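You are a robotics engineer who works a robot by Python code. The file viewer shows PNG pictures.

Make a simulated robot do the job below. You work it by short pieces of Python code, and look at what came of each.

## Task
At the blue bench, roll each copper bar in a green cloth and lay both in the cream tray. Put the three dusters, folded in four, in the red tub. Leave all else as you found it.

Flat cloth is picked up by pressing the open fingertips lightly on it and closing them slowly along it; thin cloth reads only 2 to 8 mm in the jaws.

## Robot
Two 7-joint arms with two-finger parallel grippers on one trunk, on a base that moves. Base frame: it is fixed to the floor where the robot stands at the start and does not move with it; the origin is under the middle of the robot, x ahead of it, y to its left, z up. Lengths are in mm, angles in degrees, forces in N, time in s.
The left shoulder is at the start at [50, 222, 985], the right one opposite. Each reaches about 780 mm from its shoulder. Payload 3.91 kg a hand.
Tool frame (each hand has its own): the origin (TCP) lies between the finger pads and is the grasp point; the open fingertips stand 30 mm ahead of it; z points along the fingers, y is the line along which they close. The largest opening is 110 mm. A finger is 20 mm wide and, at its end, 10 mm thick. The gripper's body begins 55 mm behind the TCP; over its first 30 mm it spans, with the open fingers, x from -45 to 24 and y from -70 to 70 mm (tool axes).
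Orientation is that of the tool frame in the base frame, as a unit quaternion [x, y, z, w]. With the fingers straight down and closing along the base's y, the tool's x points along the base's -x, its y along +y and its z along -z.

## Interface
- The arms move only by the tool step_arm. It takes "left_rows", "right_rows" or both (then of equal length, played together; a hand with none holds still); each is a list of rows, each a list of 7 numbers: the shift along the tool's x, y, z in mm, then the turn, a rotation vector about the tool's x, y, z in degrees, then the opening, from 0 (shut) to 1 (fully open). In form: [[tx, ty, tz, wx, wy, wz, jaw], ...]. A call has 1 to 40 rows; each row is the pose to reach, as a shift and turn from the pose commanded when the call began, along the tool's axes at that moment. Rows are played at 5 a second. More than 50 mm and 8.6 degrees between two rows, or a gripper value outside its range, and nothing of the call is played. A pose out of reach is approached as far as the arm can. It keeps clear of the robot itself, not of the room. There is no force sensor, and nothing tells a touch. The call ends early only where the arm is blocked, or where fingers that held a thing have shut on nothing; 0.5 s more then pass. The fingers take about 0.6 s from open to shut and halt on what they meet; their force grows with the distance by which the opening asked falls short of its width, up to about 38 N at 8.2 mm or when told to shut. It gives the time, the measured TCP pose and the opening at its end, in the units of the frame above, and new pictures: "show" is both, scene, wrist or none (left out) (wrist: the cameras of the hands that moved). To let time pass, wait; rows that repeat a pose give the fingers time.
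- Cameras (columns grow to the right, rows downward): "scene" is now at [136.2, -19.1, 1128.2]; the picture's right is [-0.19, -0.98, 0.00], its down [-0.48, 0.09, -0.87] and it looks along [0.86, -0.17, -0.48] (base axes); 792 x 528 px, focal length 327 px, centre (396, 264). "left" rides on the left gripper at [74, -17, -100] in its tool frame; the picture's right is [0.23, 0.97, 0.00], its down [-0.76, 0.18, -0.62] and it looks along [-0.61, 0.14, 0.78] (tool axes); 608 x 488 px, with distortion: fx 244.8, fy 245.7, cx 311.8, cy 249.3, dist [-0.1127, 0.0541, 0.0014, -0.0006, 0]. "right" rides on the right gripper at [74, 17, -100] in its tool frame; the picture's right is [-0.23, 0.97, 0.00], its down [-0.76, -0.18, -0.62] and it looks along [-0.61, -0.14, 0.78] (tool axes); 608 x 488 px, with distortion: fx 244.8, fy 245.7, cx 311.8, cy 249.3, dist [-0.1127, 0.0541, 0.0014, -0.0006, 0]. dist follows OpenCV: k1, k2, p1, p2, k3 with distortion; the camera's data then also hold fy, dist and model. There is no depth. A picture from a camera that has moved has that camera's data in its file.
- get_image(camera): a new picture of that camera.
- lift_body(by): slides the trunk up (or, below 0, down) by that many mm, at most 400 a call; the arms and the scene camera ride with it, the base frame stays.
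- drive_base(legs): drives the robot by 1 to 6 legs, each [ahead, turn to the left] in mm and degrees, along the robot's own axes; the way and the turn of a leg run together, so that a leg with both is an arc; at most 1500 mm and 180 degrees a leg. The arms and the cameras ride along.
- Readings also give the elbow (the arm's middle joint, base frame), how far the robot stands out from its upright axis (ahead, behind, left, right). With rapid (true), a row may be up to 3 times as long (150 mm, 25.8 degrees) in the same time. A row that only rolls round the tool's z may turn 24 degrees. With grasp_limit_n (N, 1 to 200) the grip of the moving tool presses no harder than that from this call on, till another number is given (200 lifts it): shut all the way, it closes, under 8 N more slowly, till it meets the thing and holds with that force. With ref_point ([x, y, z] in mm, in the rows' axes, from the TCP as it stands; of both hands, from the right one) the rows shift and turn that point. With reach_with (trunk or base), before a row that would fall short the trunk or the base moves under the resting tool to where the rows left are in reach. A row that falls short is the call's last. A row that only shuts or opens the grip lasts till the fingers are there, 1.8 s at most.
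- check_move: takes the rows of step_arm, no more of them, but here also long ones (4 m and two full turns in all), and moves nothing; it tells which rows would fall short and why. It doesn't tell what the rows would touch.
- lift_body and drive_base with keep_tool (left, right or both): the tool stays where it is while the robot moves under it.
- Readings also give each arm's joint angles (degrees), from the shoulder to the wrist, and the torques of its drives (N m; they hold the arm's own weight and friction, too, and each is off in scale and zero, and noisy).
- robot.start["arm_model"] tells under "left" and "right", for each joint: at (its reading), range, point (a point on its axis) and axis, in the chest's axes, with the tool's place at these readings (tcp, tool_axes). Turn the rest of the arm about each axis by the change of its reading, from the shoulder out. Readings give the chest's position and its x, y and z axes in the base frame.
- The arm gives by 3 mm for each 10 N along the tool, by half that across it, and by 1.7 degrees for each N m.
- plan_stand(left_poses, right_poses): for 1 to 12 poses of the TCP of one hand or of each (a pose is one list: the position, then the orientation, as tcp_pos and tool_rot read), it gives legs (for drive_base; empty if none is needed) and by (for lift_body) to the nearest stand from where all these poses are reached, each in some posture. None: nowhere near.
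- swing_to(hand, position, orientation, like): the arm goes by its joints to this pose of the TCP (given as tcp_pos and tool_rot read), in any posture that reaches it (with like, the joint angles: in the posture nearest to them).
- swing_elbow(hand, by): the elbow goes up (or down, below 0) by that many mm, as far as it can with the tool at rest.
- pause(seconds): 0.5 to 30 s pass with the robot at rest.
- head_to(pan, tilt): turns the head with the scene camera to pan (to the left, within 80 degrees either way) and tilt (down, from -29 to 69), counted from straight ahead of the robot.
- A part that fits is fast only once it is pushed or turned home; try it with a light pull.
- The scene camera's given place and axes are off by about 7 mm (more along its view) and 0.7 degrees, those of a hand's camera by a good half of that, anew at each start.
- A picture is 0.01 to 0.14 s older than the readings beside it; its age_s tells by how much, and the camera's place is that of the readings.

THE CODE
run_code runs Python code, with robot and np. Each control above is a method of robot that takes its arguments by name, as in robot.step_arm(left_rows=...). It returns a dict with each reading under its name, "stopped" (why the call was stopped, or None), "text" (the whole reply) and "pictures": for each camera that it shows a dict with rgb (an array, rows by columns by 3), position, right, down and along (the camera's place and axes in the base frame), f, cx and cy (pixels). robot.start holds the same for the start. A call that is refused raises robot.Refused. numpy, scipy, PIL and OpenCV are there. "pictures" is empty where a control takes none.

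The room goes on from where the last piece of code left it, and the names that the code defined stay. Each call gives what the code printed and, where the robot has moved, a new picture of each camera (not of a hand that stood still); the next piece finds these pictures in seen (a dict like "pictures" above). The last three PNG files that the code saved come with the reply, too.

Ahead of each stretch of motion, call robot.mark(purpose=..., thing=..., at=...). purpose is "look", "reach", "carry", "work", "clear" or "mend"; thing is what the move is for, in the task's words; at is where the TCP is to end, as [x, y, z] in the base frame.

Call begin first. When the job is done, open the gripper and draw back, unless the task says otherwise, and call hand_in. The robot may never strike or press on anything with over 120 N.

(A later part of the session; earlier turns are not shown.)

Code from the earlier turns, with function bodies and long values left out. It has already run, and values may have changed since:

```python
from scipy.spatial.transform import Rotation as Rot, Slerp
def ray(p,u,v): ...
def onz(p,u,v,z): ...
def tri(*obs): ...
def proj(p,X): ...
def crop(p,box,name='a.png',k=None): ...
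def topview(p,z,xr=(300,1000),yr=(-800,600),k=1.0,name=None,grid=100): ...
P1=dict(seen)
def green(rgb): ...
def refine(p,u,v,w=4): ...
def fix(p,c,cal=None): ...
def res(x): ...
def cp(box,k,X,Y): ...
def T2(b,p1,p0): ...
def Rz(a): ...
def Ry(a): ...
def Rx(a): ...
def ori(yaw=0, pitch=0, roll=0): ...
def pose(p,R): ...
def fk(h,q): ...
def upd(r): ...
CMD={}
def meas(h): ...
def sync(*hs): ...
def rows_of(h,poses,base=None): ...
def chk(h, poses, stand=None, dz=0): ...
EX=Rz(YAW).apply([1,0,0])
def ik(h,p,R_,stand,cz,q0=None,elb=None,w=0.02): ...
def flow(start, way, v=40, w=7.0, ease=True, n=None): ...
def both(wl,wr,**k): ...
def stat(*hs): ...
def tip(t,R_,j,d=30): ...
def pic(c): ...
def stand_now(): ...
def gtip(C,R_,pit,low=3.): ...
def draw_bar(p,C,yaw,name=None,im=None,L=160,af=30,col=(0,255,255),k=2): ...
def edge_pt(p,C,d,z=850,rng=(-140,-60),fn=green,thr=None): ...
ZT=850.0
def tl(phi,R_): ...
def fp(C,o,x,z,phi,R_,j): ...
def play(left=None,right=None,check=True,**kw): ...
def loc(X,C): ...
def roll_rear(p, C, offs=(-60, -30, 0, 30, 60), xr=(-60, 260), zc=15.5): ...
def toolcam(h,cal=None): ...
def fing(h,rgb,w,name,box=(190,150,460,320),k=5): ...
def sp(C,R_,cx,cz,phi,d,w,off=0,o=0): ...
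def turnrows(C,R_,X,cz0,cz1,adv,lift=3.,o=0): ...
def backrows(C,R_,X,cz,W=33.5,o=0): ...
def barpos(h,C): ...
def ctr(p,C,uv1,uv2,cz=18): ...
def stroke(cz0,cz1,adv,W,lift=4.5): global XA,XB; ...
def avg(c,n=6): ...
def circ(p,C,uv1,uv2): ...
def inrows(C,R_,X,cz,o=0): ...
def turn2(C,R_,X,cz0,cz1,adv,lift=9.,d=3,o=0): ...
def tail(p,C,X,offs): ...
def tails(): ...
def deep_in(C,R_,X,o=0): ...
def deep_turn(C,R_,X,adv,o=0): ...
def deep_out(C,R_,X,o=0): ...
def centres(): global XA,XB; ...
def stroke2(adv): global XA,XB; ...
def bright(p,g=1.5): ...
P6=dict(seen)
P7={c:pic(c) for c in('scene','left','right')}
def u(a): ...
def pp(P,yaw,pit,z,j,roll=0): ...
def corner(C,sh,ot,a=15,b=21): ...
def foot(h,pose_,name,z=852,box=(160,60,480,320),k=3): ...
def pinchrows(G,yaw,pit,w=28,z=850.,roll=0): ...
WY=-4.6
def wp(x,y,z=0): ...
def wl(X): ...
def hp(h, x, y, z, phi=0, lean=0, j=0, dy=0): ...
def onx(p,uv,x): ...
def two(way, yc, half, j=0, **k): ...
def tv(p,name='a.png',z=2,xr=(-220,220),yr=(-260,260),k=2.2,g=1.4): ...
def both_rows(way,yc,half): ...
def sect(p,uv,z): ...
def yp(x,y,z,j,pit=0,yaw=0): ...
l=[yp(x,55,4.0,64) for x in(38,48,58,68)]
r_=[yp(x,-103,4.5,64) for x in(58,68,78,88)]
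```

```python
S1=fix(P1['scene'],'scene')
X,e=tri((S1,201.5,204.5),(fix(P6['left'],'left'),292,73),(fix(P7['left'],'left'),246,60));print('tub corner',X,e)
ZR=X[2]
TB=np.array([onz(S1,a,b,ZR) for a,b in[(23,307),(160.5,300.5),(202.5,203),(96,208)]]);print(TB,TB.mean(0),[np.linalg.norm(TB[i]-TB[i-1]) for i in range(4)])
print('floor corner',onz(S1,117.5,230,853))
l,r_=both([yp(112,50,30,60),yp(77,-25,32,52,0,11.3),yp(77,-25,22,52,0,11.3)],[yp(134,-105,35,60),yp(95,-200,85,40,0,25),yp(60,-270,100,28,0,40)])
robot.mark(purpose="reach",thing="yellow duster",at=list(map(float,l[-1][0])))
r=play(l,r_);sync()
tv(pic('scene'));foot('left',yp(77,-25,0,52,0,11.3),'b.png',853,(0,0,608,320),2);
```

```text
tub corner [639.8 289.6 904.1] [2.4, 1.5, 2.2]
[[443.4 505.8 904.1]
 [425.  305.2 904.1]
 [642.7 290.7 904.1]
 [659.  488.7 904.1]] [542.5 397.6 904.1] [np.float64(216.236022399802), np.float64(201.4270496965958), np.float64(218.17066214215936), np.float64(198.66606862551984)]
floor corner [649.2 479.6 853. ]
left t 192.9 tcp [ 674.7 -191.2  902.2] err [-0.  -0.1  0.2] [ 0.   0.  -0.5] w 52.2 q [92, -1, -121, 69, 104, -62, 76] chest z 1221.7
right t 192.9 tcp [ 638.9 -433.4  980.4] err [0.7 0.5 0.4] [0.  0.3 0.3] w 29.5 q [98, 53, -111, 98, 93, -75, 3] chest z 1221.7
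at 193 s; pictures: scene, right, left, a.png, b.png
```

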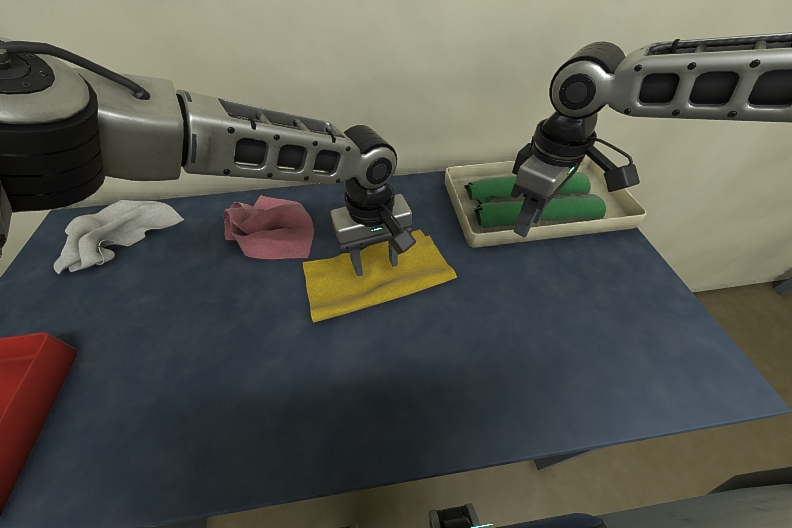

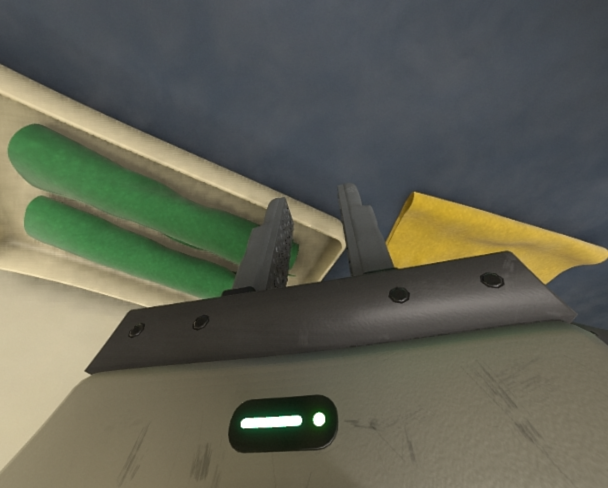

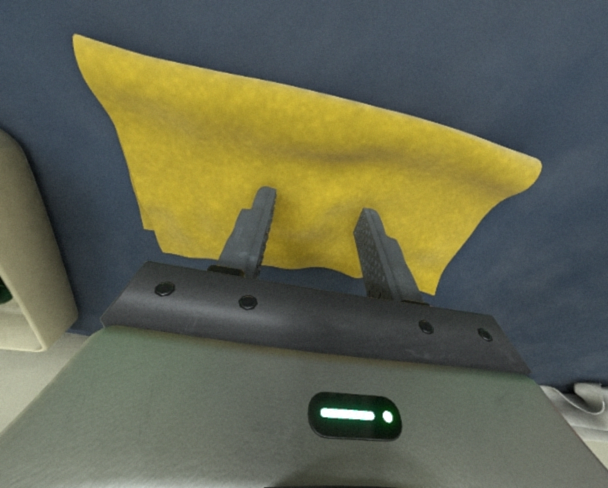

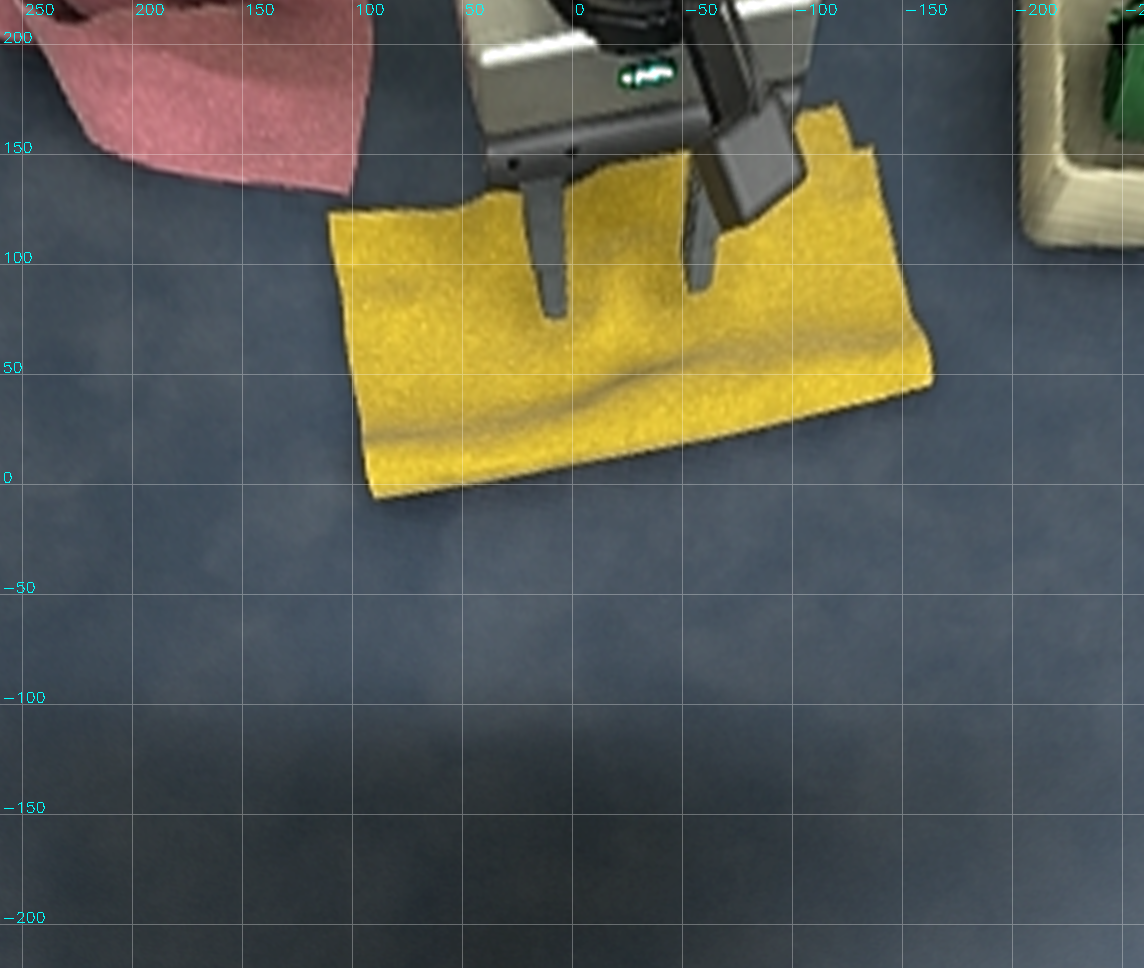

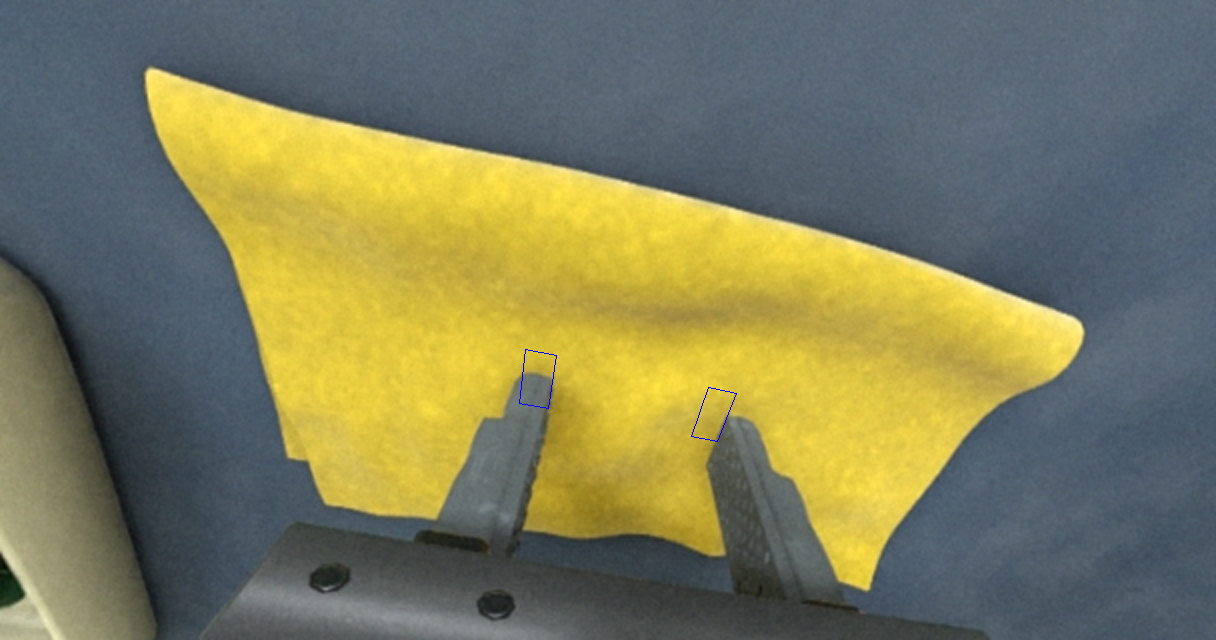

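```python
PX,PY,PW=74,-25.5,11.3
l=[yp(PX,PY,z,52,0,PW) for z in(10,3,.3)]+[yp(PX,PY,.3,j,0,PW) for j in(46,40,34,28,22,16,10,4,0)]
robot.mark(purpose="reach",thing="yellow duster",at=list(map(float,l[-1][0])))
r=play(l,None)
tv(pic('scene'));crop(bright(pic('left'),1.2),(60,0,560,320),'b.png',3)
```

```text
left t 197.9 tcp [ 671.5 -191.1  882.2] err [-0.2  0.3  1.9] [0.1 0.3 0.4] w 2.9 q [89, -1, -121, 67, 103, -61, 77] chest z 1221.7
at 198 s; pictures: scene, left, a.png, b.png
```

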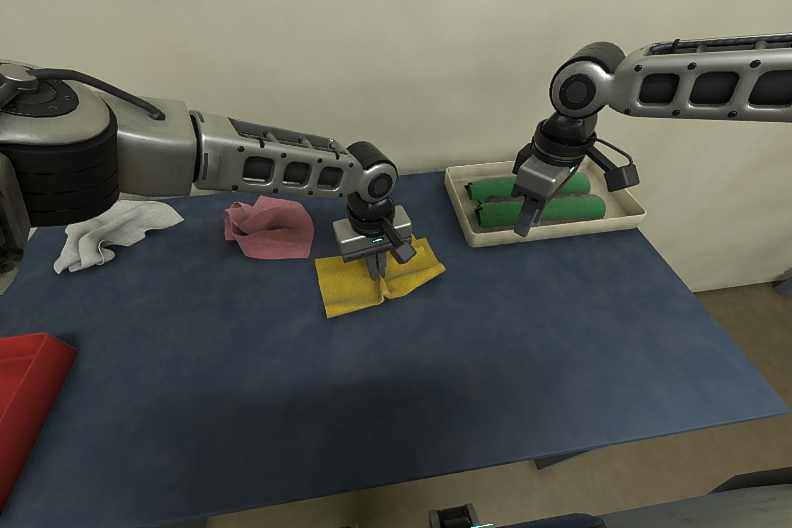

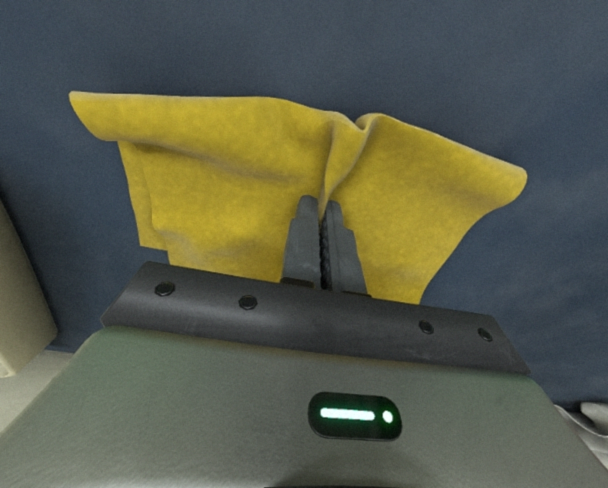

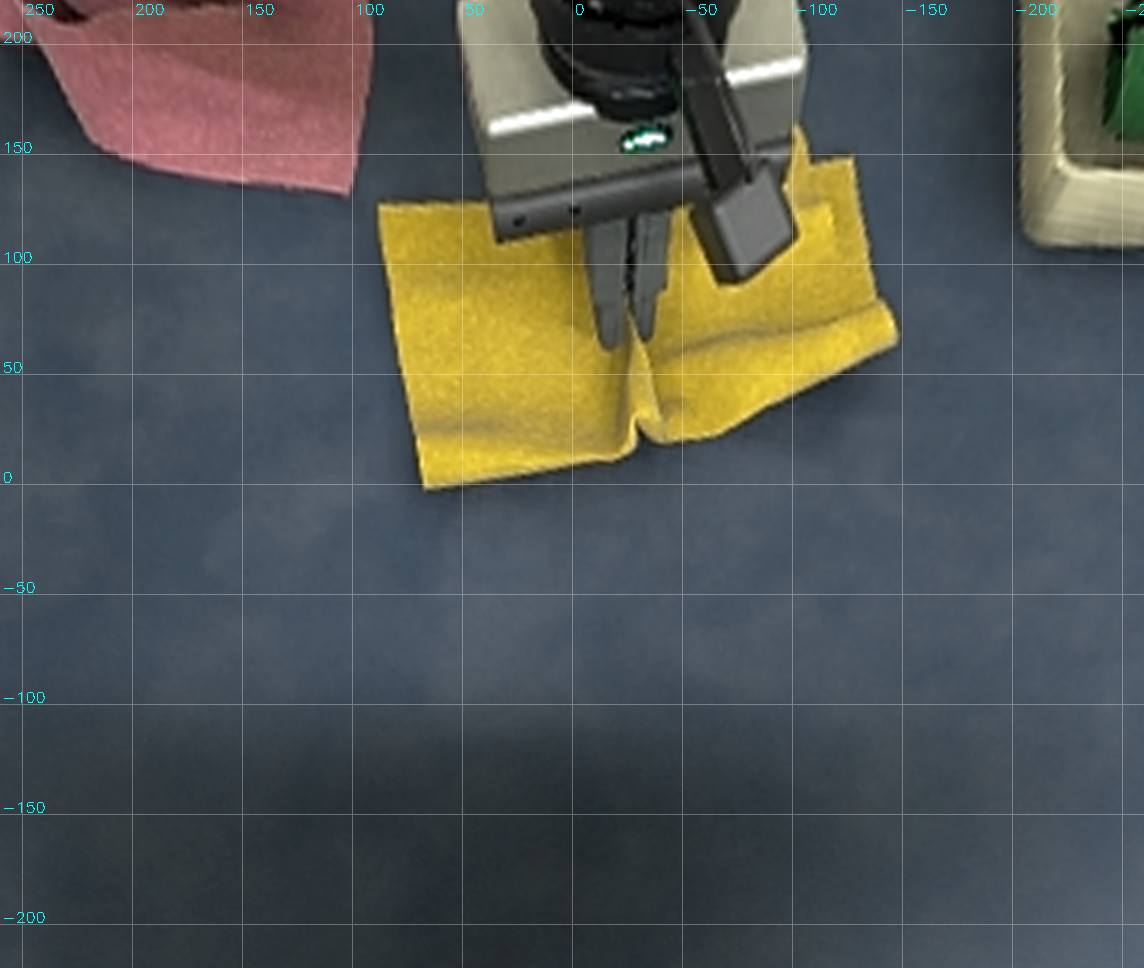

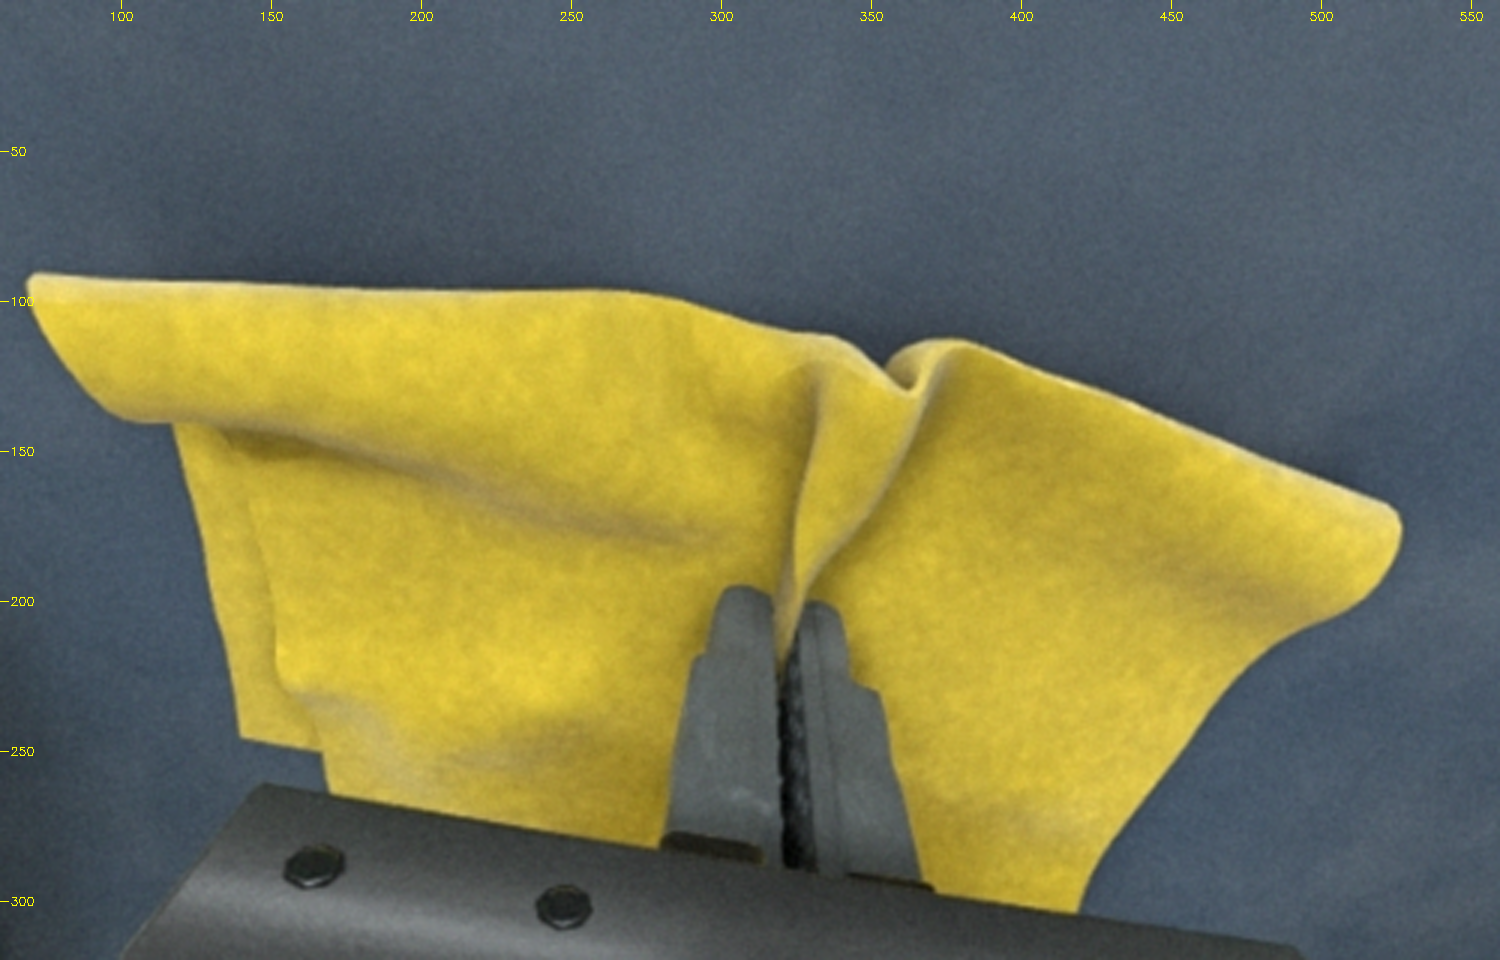

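```python
l=flow(CMD['left'],[yp(PX-5,PY+3,70,0,0,PW),yp(PX-30,PY+40,150,0,0,5),yp(20,90,165,0,0,0)],v=22)
robot.mark(purpose="work",thing="yellow duster",at=list(map(float,l[-1][0])))
r=play(l,None)
S=pic('scene');c=proj(S,wp(20,90,110))[0].astype(int)
crop(bright(S),(c[0]-110,c[1]-100,c[0]+110,c[1]+90),'a.png',5);crop(bright(pic('left'),1.2),(160,20,500,320),'b.png',3);crop(bright(pic('right'),1.2),(300,100,608,320),'c.png',4)
```

```text
left t 201.1 tcp [ 626.9  -71.9 1045.3] err [-0.3 -0.   0.3] [-0.2  0.5  0.5] w 2.9 q [113, 28, -116, 105, 107, -71, 71] chest z 1222.3
at 202 s; pictures: scene, left, a.png, b.png, c.png
```

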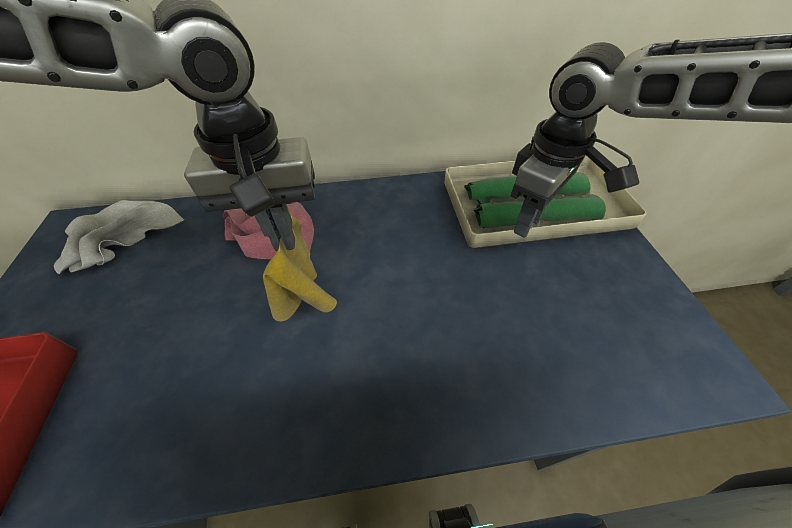

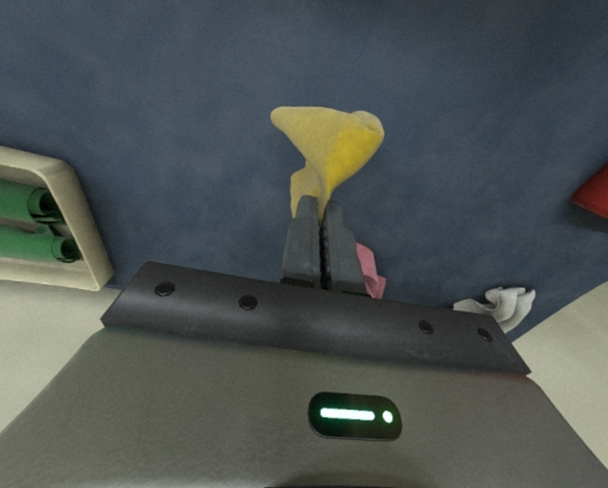

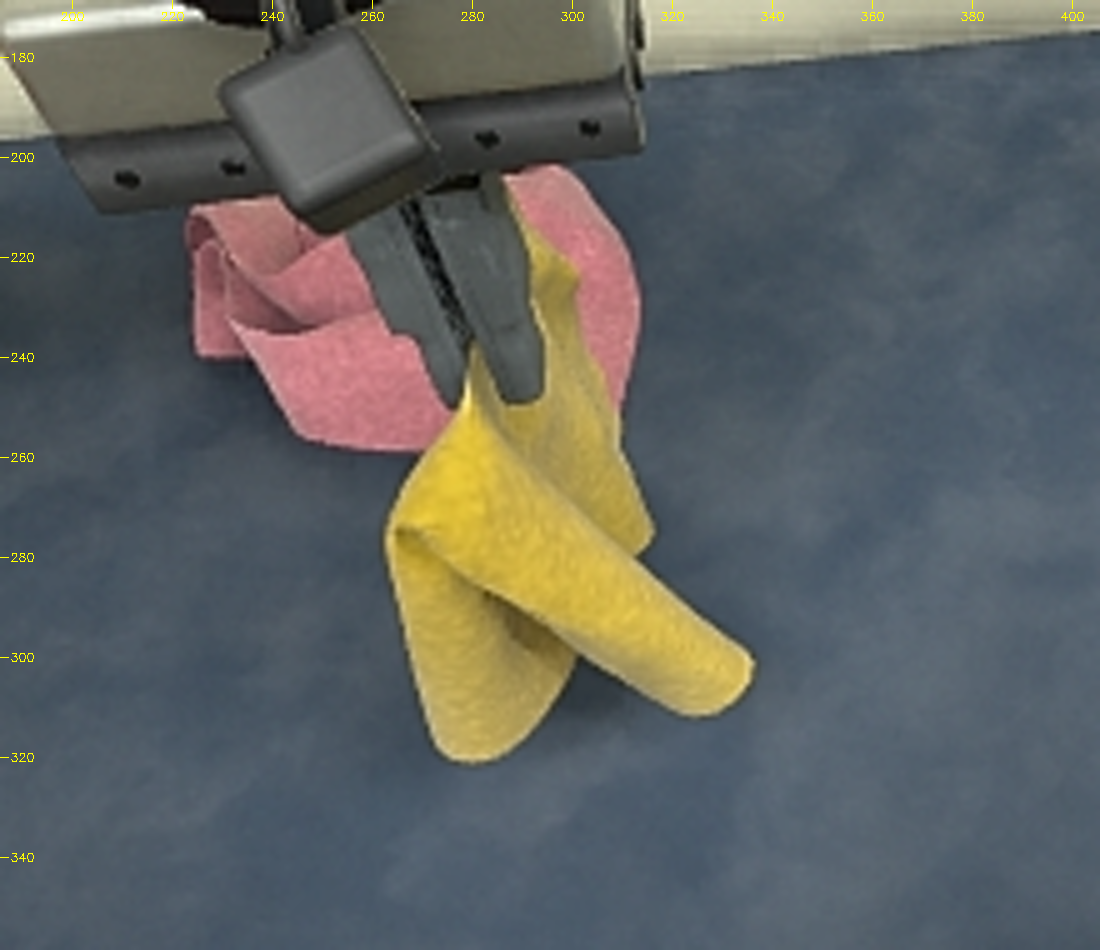

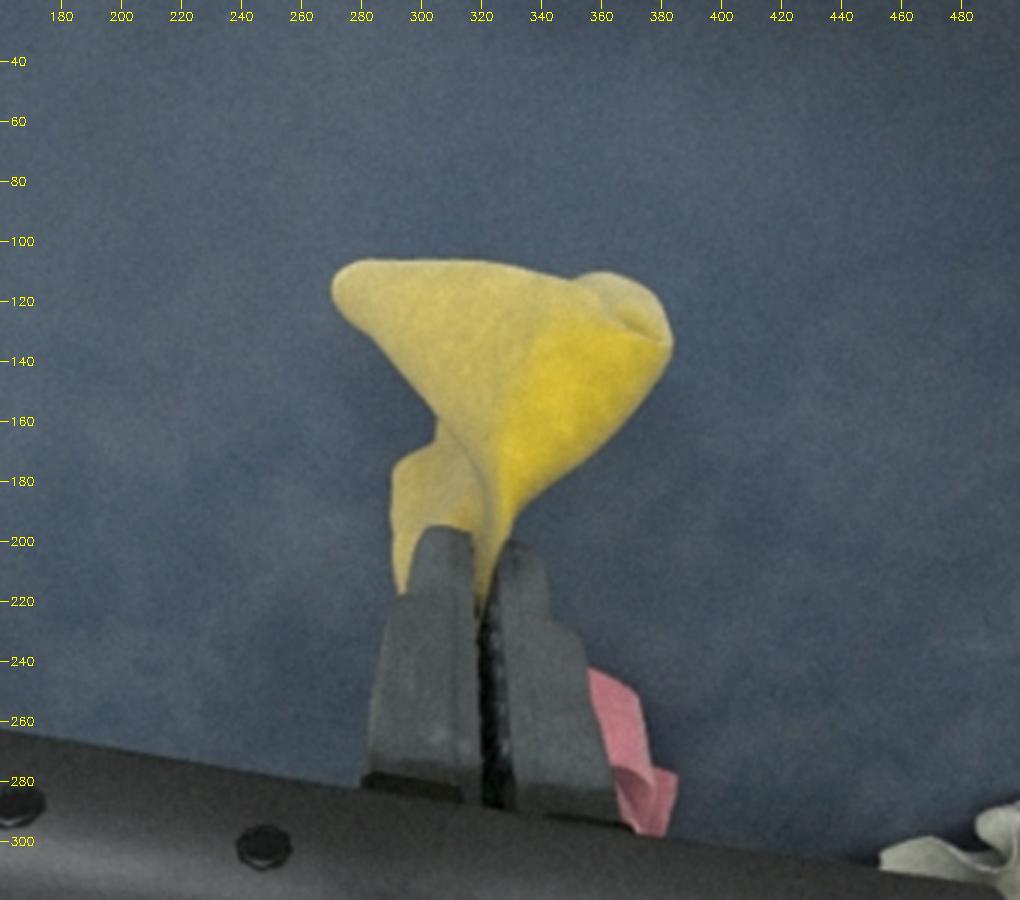

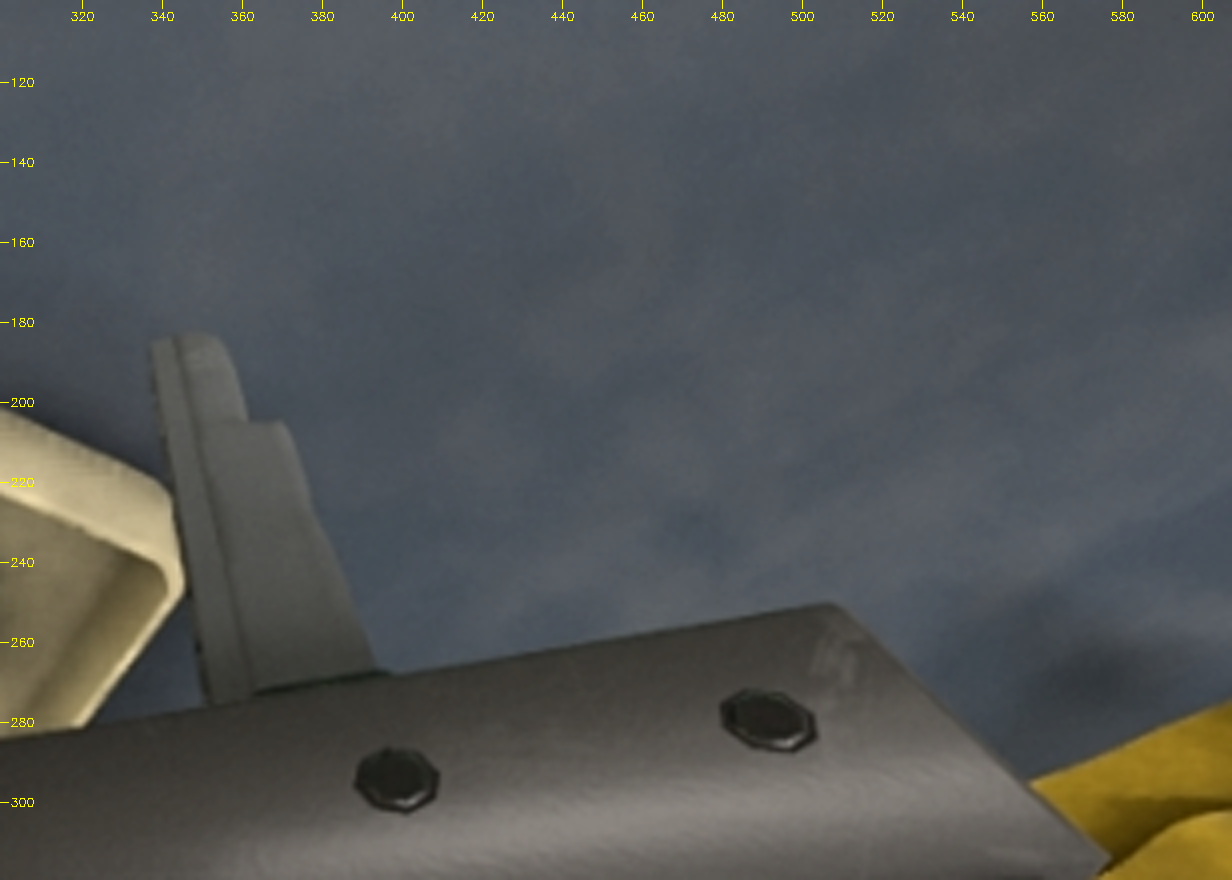

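```python
TW=wl(np.r_[TB.mean(0)[:2],ZT]);print(TW)
def tp(dy,z,ph,j=0,dx=0):
    # left hand in the tub; ph>0 leans to the left
    return tip(wp(TW[0]+dx,TW[1]+dy,z),Rot.from_rotvec(-EX*np.radians(ph))*ori(WY),j)
robot.mark(purpose="carry",thing="yellow duster",at=list(map(float,tp(46,22,30)[0])))
r=upd(robot.head_to(pan=22,tilt=54))
l=flow(CMD['left'],[tp(-200,160,0,0,20),tp(-85,135,4),tp(-45,106,9),tp(-5,90,15)],v=32)
print(chk('left',[l[-1],tp(25,62,23),tp(47,22,30)])['text'])
r=play(l,None)
def tubview(name='a.png'):
    S=pic('scene');c=proj(S,wp(TW[0],TW[1],40))[0].astype(int)
    crop(bright(S),(max(0,c[0]-130),max(0,c[1]-120),c[0]+130,min(528,c[1]+100)),name,4)
tubview();crop(bright(pic('left'),1.2),(100,0,560,320),'b.png',3)
```

```text
[-102.   551.2    0. ]
every row is in reach
left t 207.1 tcp [540.8 400.5 968.8] err [-1.9  0.1 -0.2] [0.1 0.2 0.1] w 2.9 q [122, 102, -127, 86, 99, -87, -14] chest z 1223.1
at 207 s; pictures: scene, left, a.png, b.png
```

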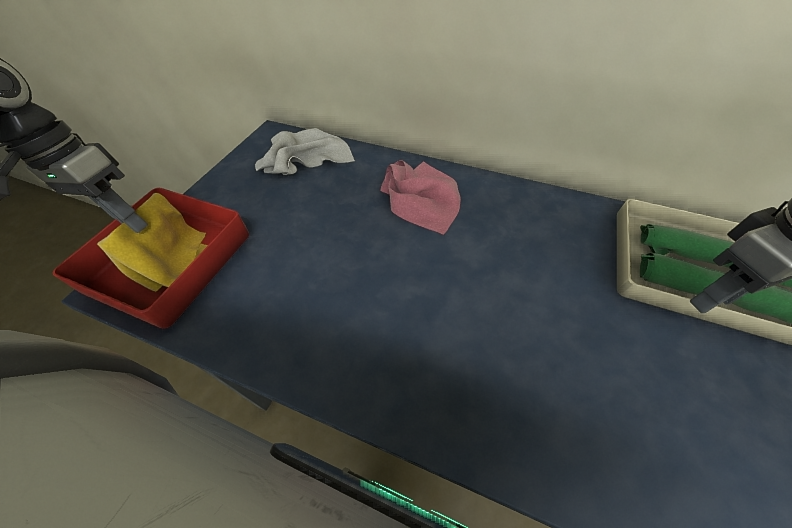

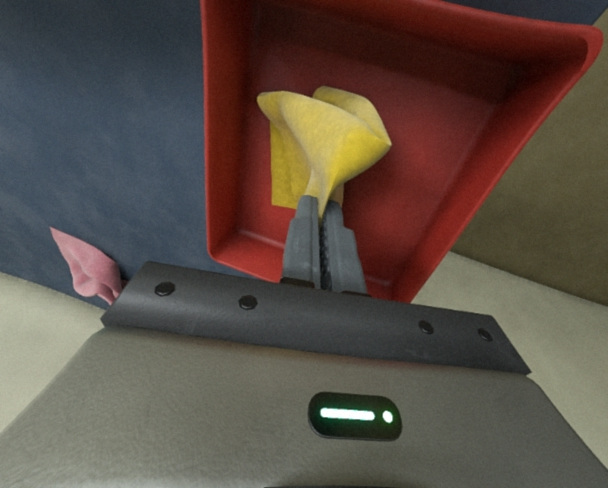

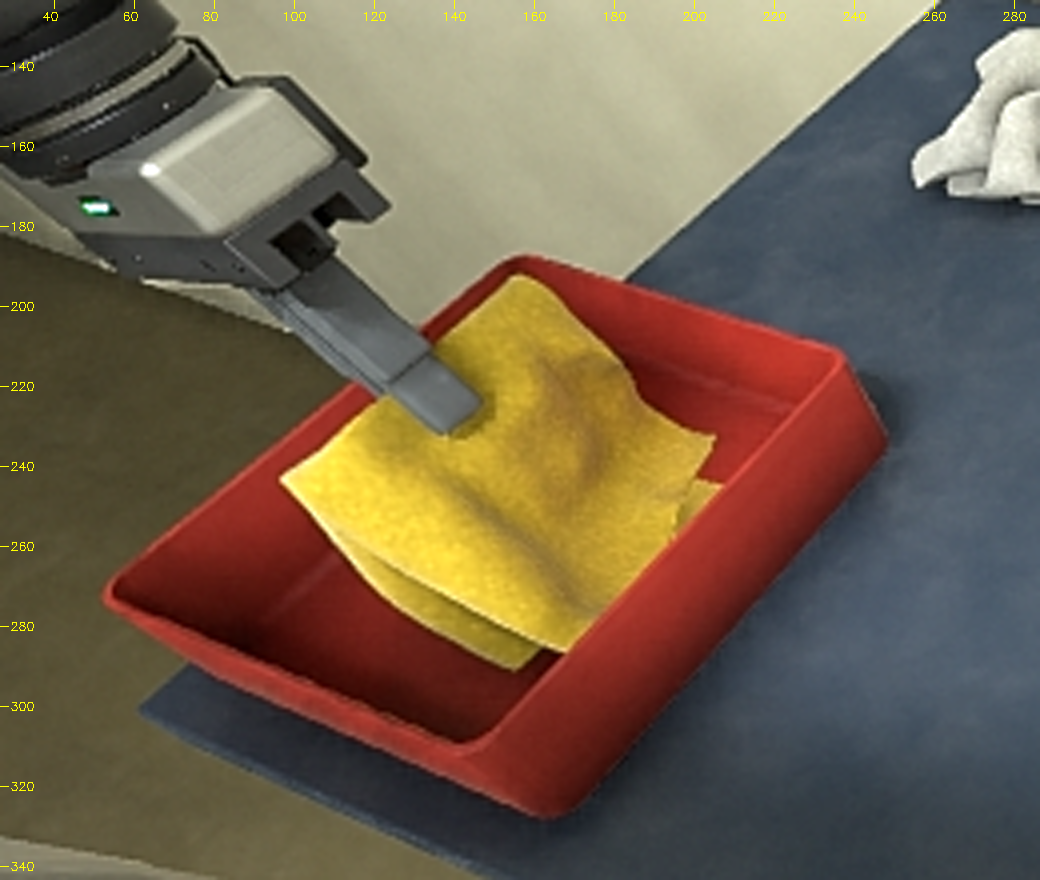

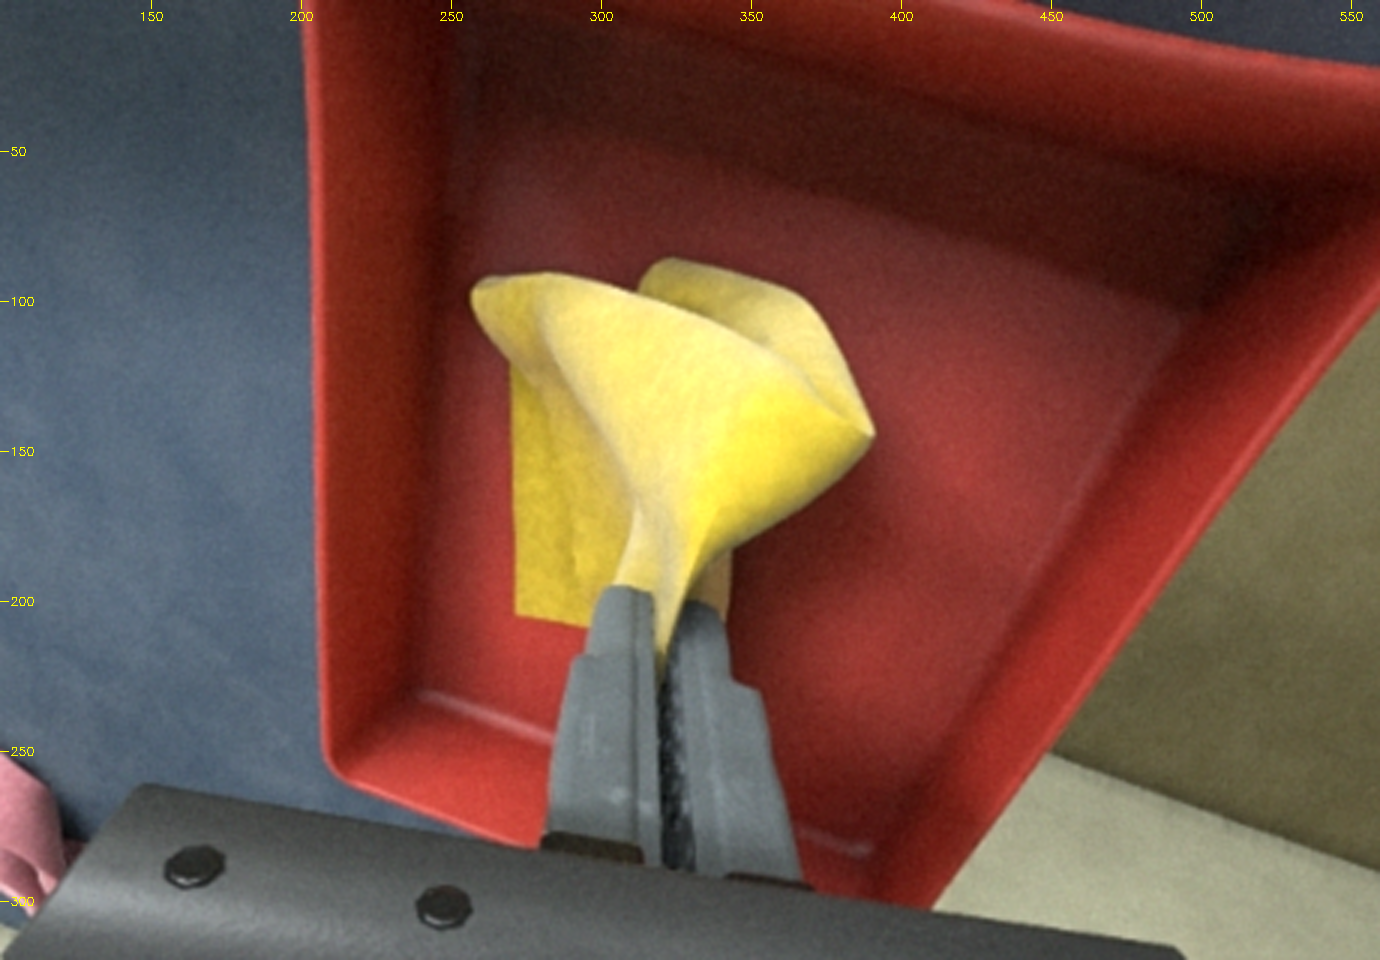

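```python
l=flow(CMD['left'],[tp(24,64,24),tp(44,24,33)],v=16)
r=play(l,None)
robot.mark(purpose="clear",thing="yellow duster",at=list(map(float,tp(30,150,10)[0])))
l=[tp(46,25,33,10),tp(49,28,33,18),tp(58,44,31,20),tp(64,70,26,22)]
l+=flow(l[-1],[tp(50,120,12,24),tp(-10,150,0,28)],ease=False)
r=play(l,None);sync('left')
tubview();crop(bright(pic('left'),1.2),(140,0,500,320),'b.png',3)
```

```text
left t 209.3 tcp [545.1 457.7 899.2] err [-2.3 -0.1  0. ] [-0.  -0.1  0.1] w 2.9 q [72, 76, -120, 35, 150, -88, -56] chest z 1222.4
left t 211.5 tcp [ 539.9  387.2 1029.7] err [-1.8 -0.5 -0.3] [0.1 0.3 0.2] w 28.8 q [95, 103, -94, 102, 89, -91, 0] chest z 1222.8
at 212 s; pictures: scene, left, a.png, b.png
```

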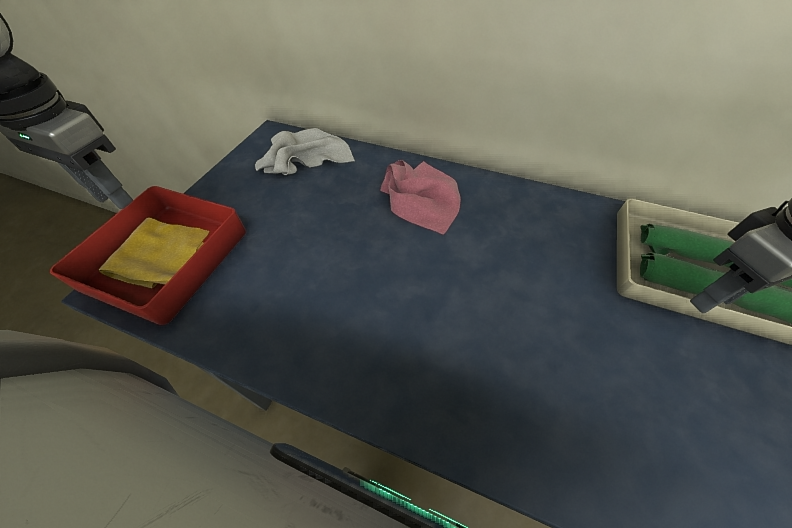

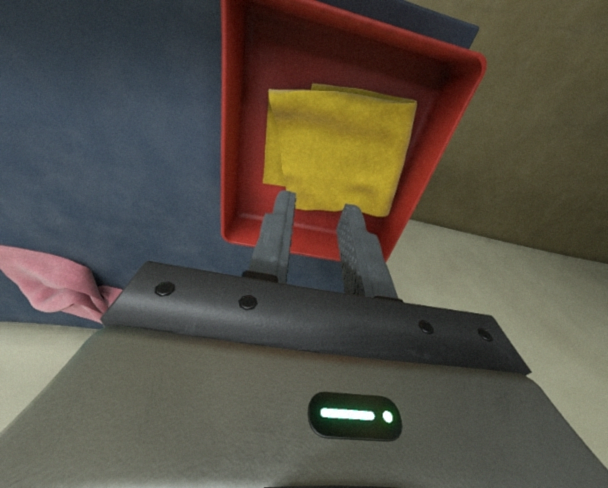

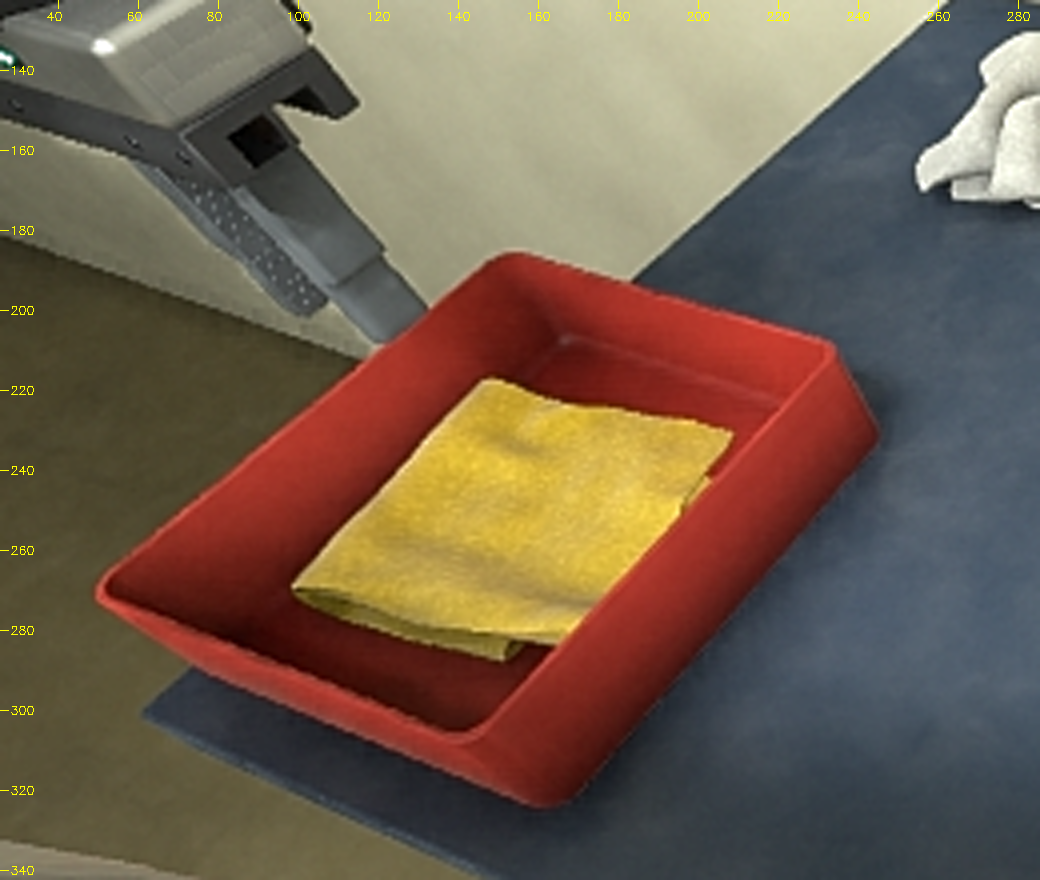

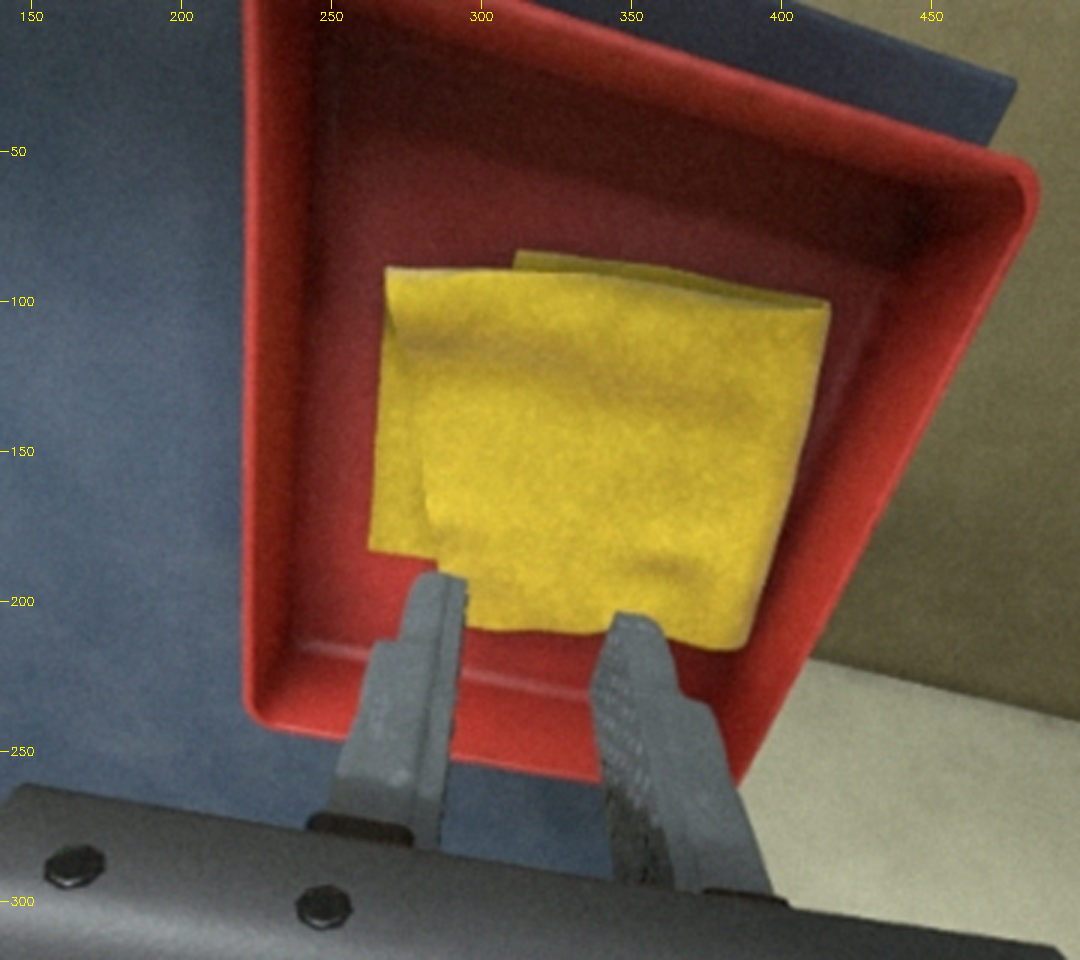

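```python
Lp=pic('left');S=pic('scene')
for n,a,b in[('apex near',(416,100),(98.5,269)),('lower end near',(312,84),(152,287.5)),('apex far',(387,215),(148,217)),('top far',(294,209),(208.5,230.5)),('inner far',(263,183),(202.5,241.5))]:
    X,e=tri((Lp,*a),(S,*b));print(n,wl(X)-TW,e)
print('upper end near',wl(onz(Lp,268,88,ZT+22))-TW)
for n,a,b in[('rim nl',(486,60),(49,271)),('rim fr',(222,237),(234.5,208))]:
    X,e=tri((Lp,*a),(S,*b));print(n,wl(X)-TW,e)
tv(Lp,'a.png',12,(-230,30),(420,680),3.6);tv(S,'b.png',12,(-230,30),(420,680),3.6);
```

```text
apex near [-72.4  74.   21.5] [0.9, 0.9]
lower end near [-61.7 -24.4   5.2] [0.9, 0.9]
apex far [ 57.3 102.5  12.1] [1.0, 1.0]
top far [ 83.8 -14.8  -5.1] [1.2, 1.2]
inner far [ 41.4 -56.1  26.5] [1.4, 1.4]
upper end near [-49.6 -63.7  22. ]
rim nl [-110.9  101.1   54.3] [0.3, 0.3]
rim fr [105.6 -91.6  58.9] [2.1, 2.1]
at 212 s; pictures: a.png, b.png
```

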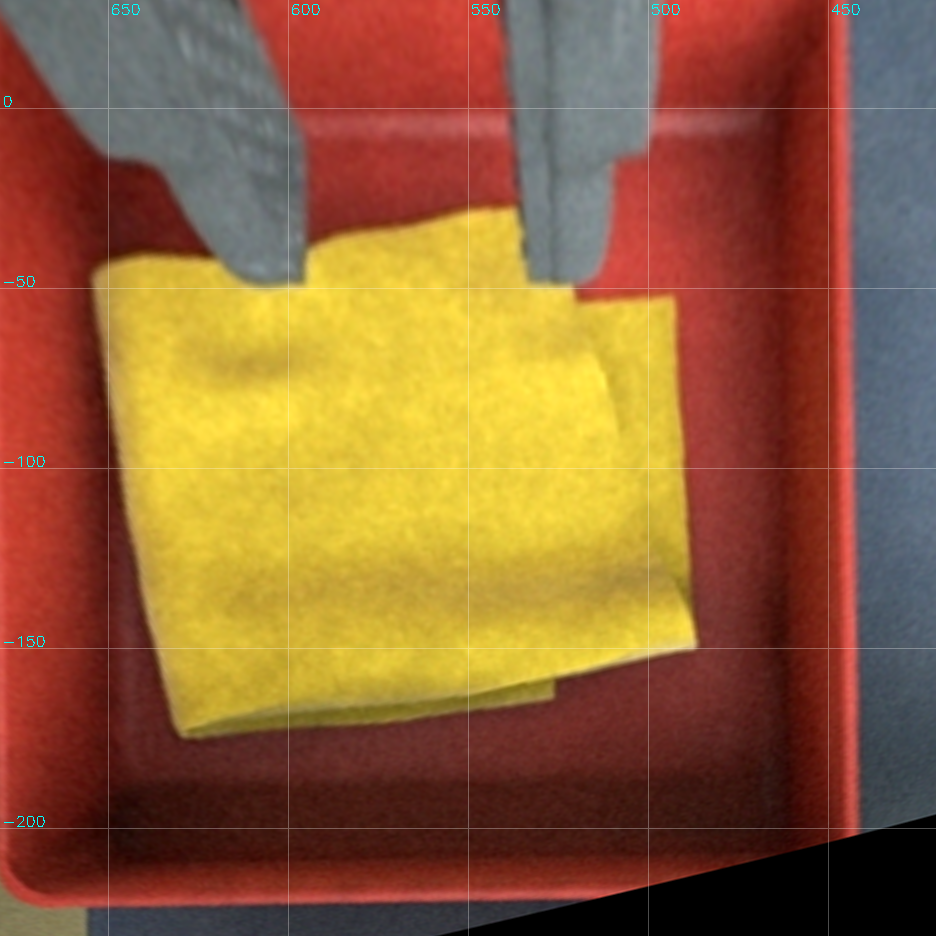

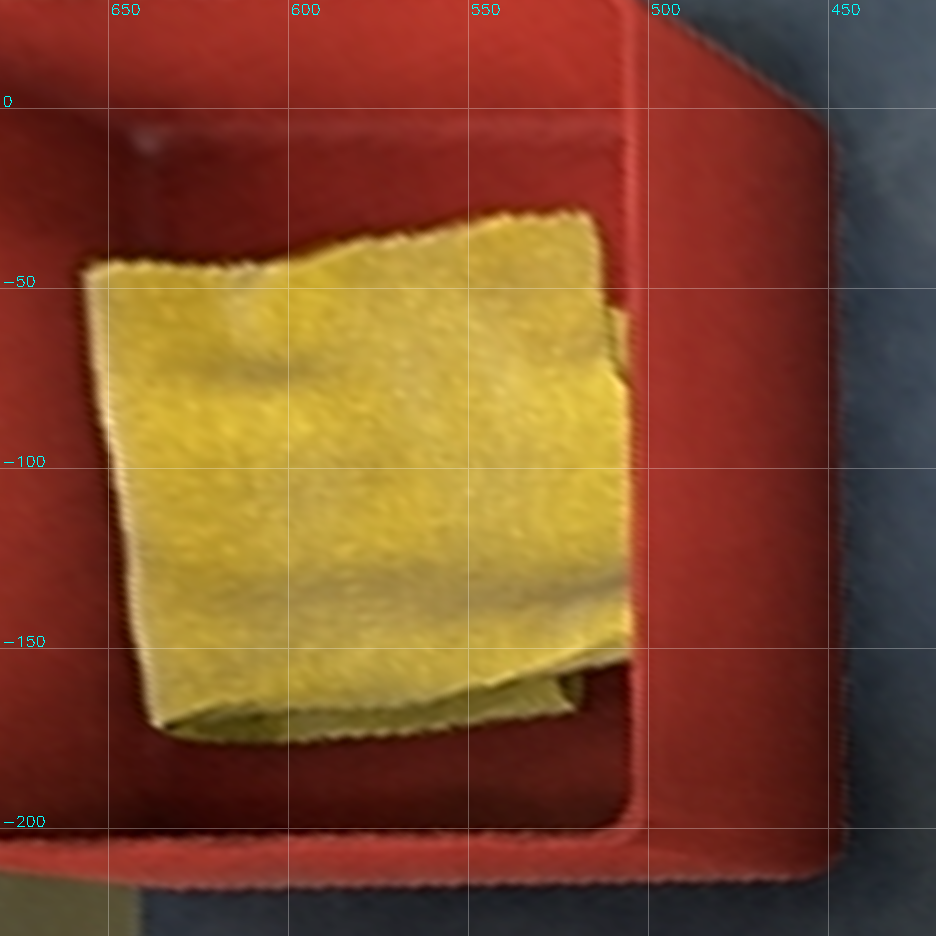

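```python
def tq(x,y,z,j,ph=0,yaw=0): return tip(wp(x,y,z),Rot.from_rotvec(-EX*np.radians(ph))*ori(WY+yaw),j)
l=flow(CMD['left'],[tq(-48,543,70,28,-1.2,5),tq(-42,543,34,28,-1.2,5)])
robot.mark(purpose="mend",thing="yellow duster",at=list(map(float,tq(-42,543,4,28)[0])))
r=play(l,None);sync('left')
Lp=foot('left',tq(-42,543,4,28,-1.2,5),'b.png',ZT+12);tv(Lp,'a.png',12,(-230,30),(420,680),3.6);
```

```text
left t 213.2 tcp [601.2 383.9 913.4] err [-0.4 -0.1 -0.6] [-0.4 -0.1 -0.1] w 28.8 q [82, 87, -105, 87, 90, -67, 5] chest z 1222.8
at 213 s; pictures: scene, left, b.png, a.png
```

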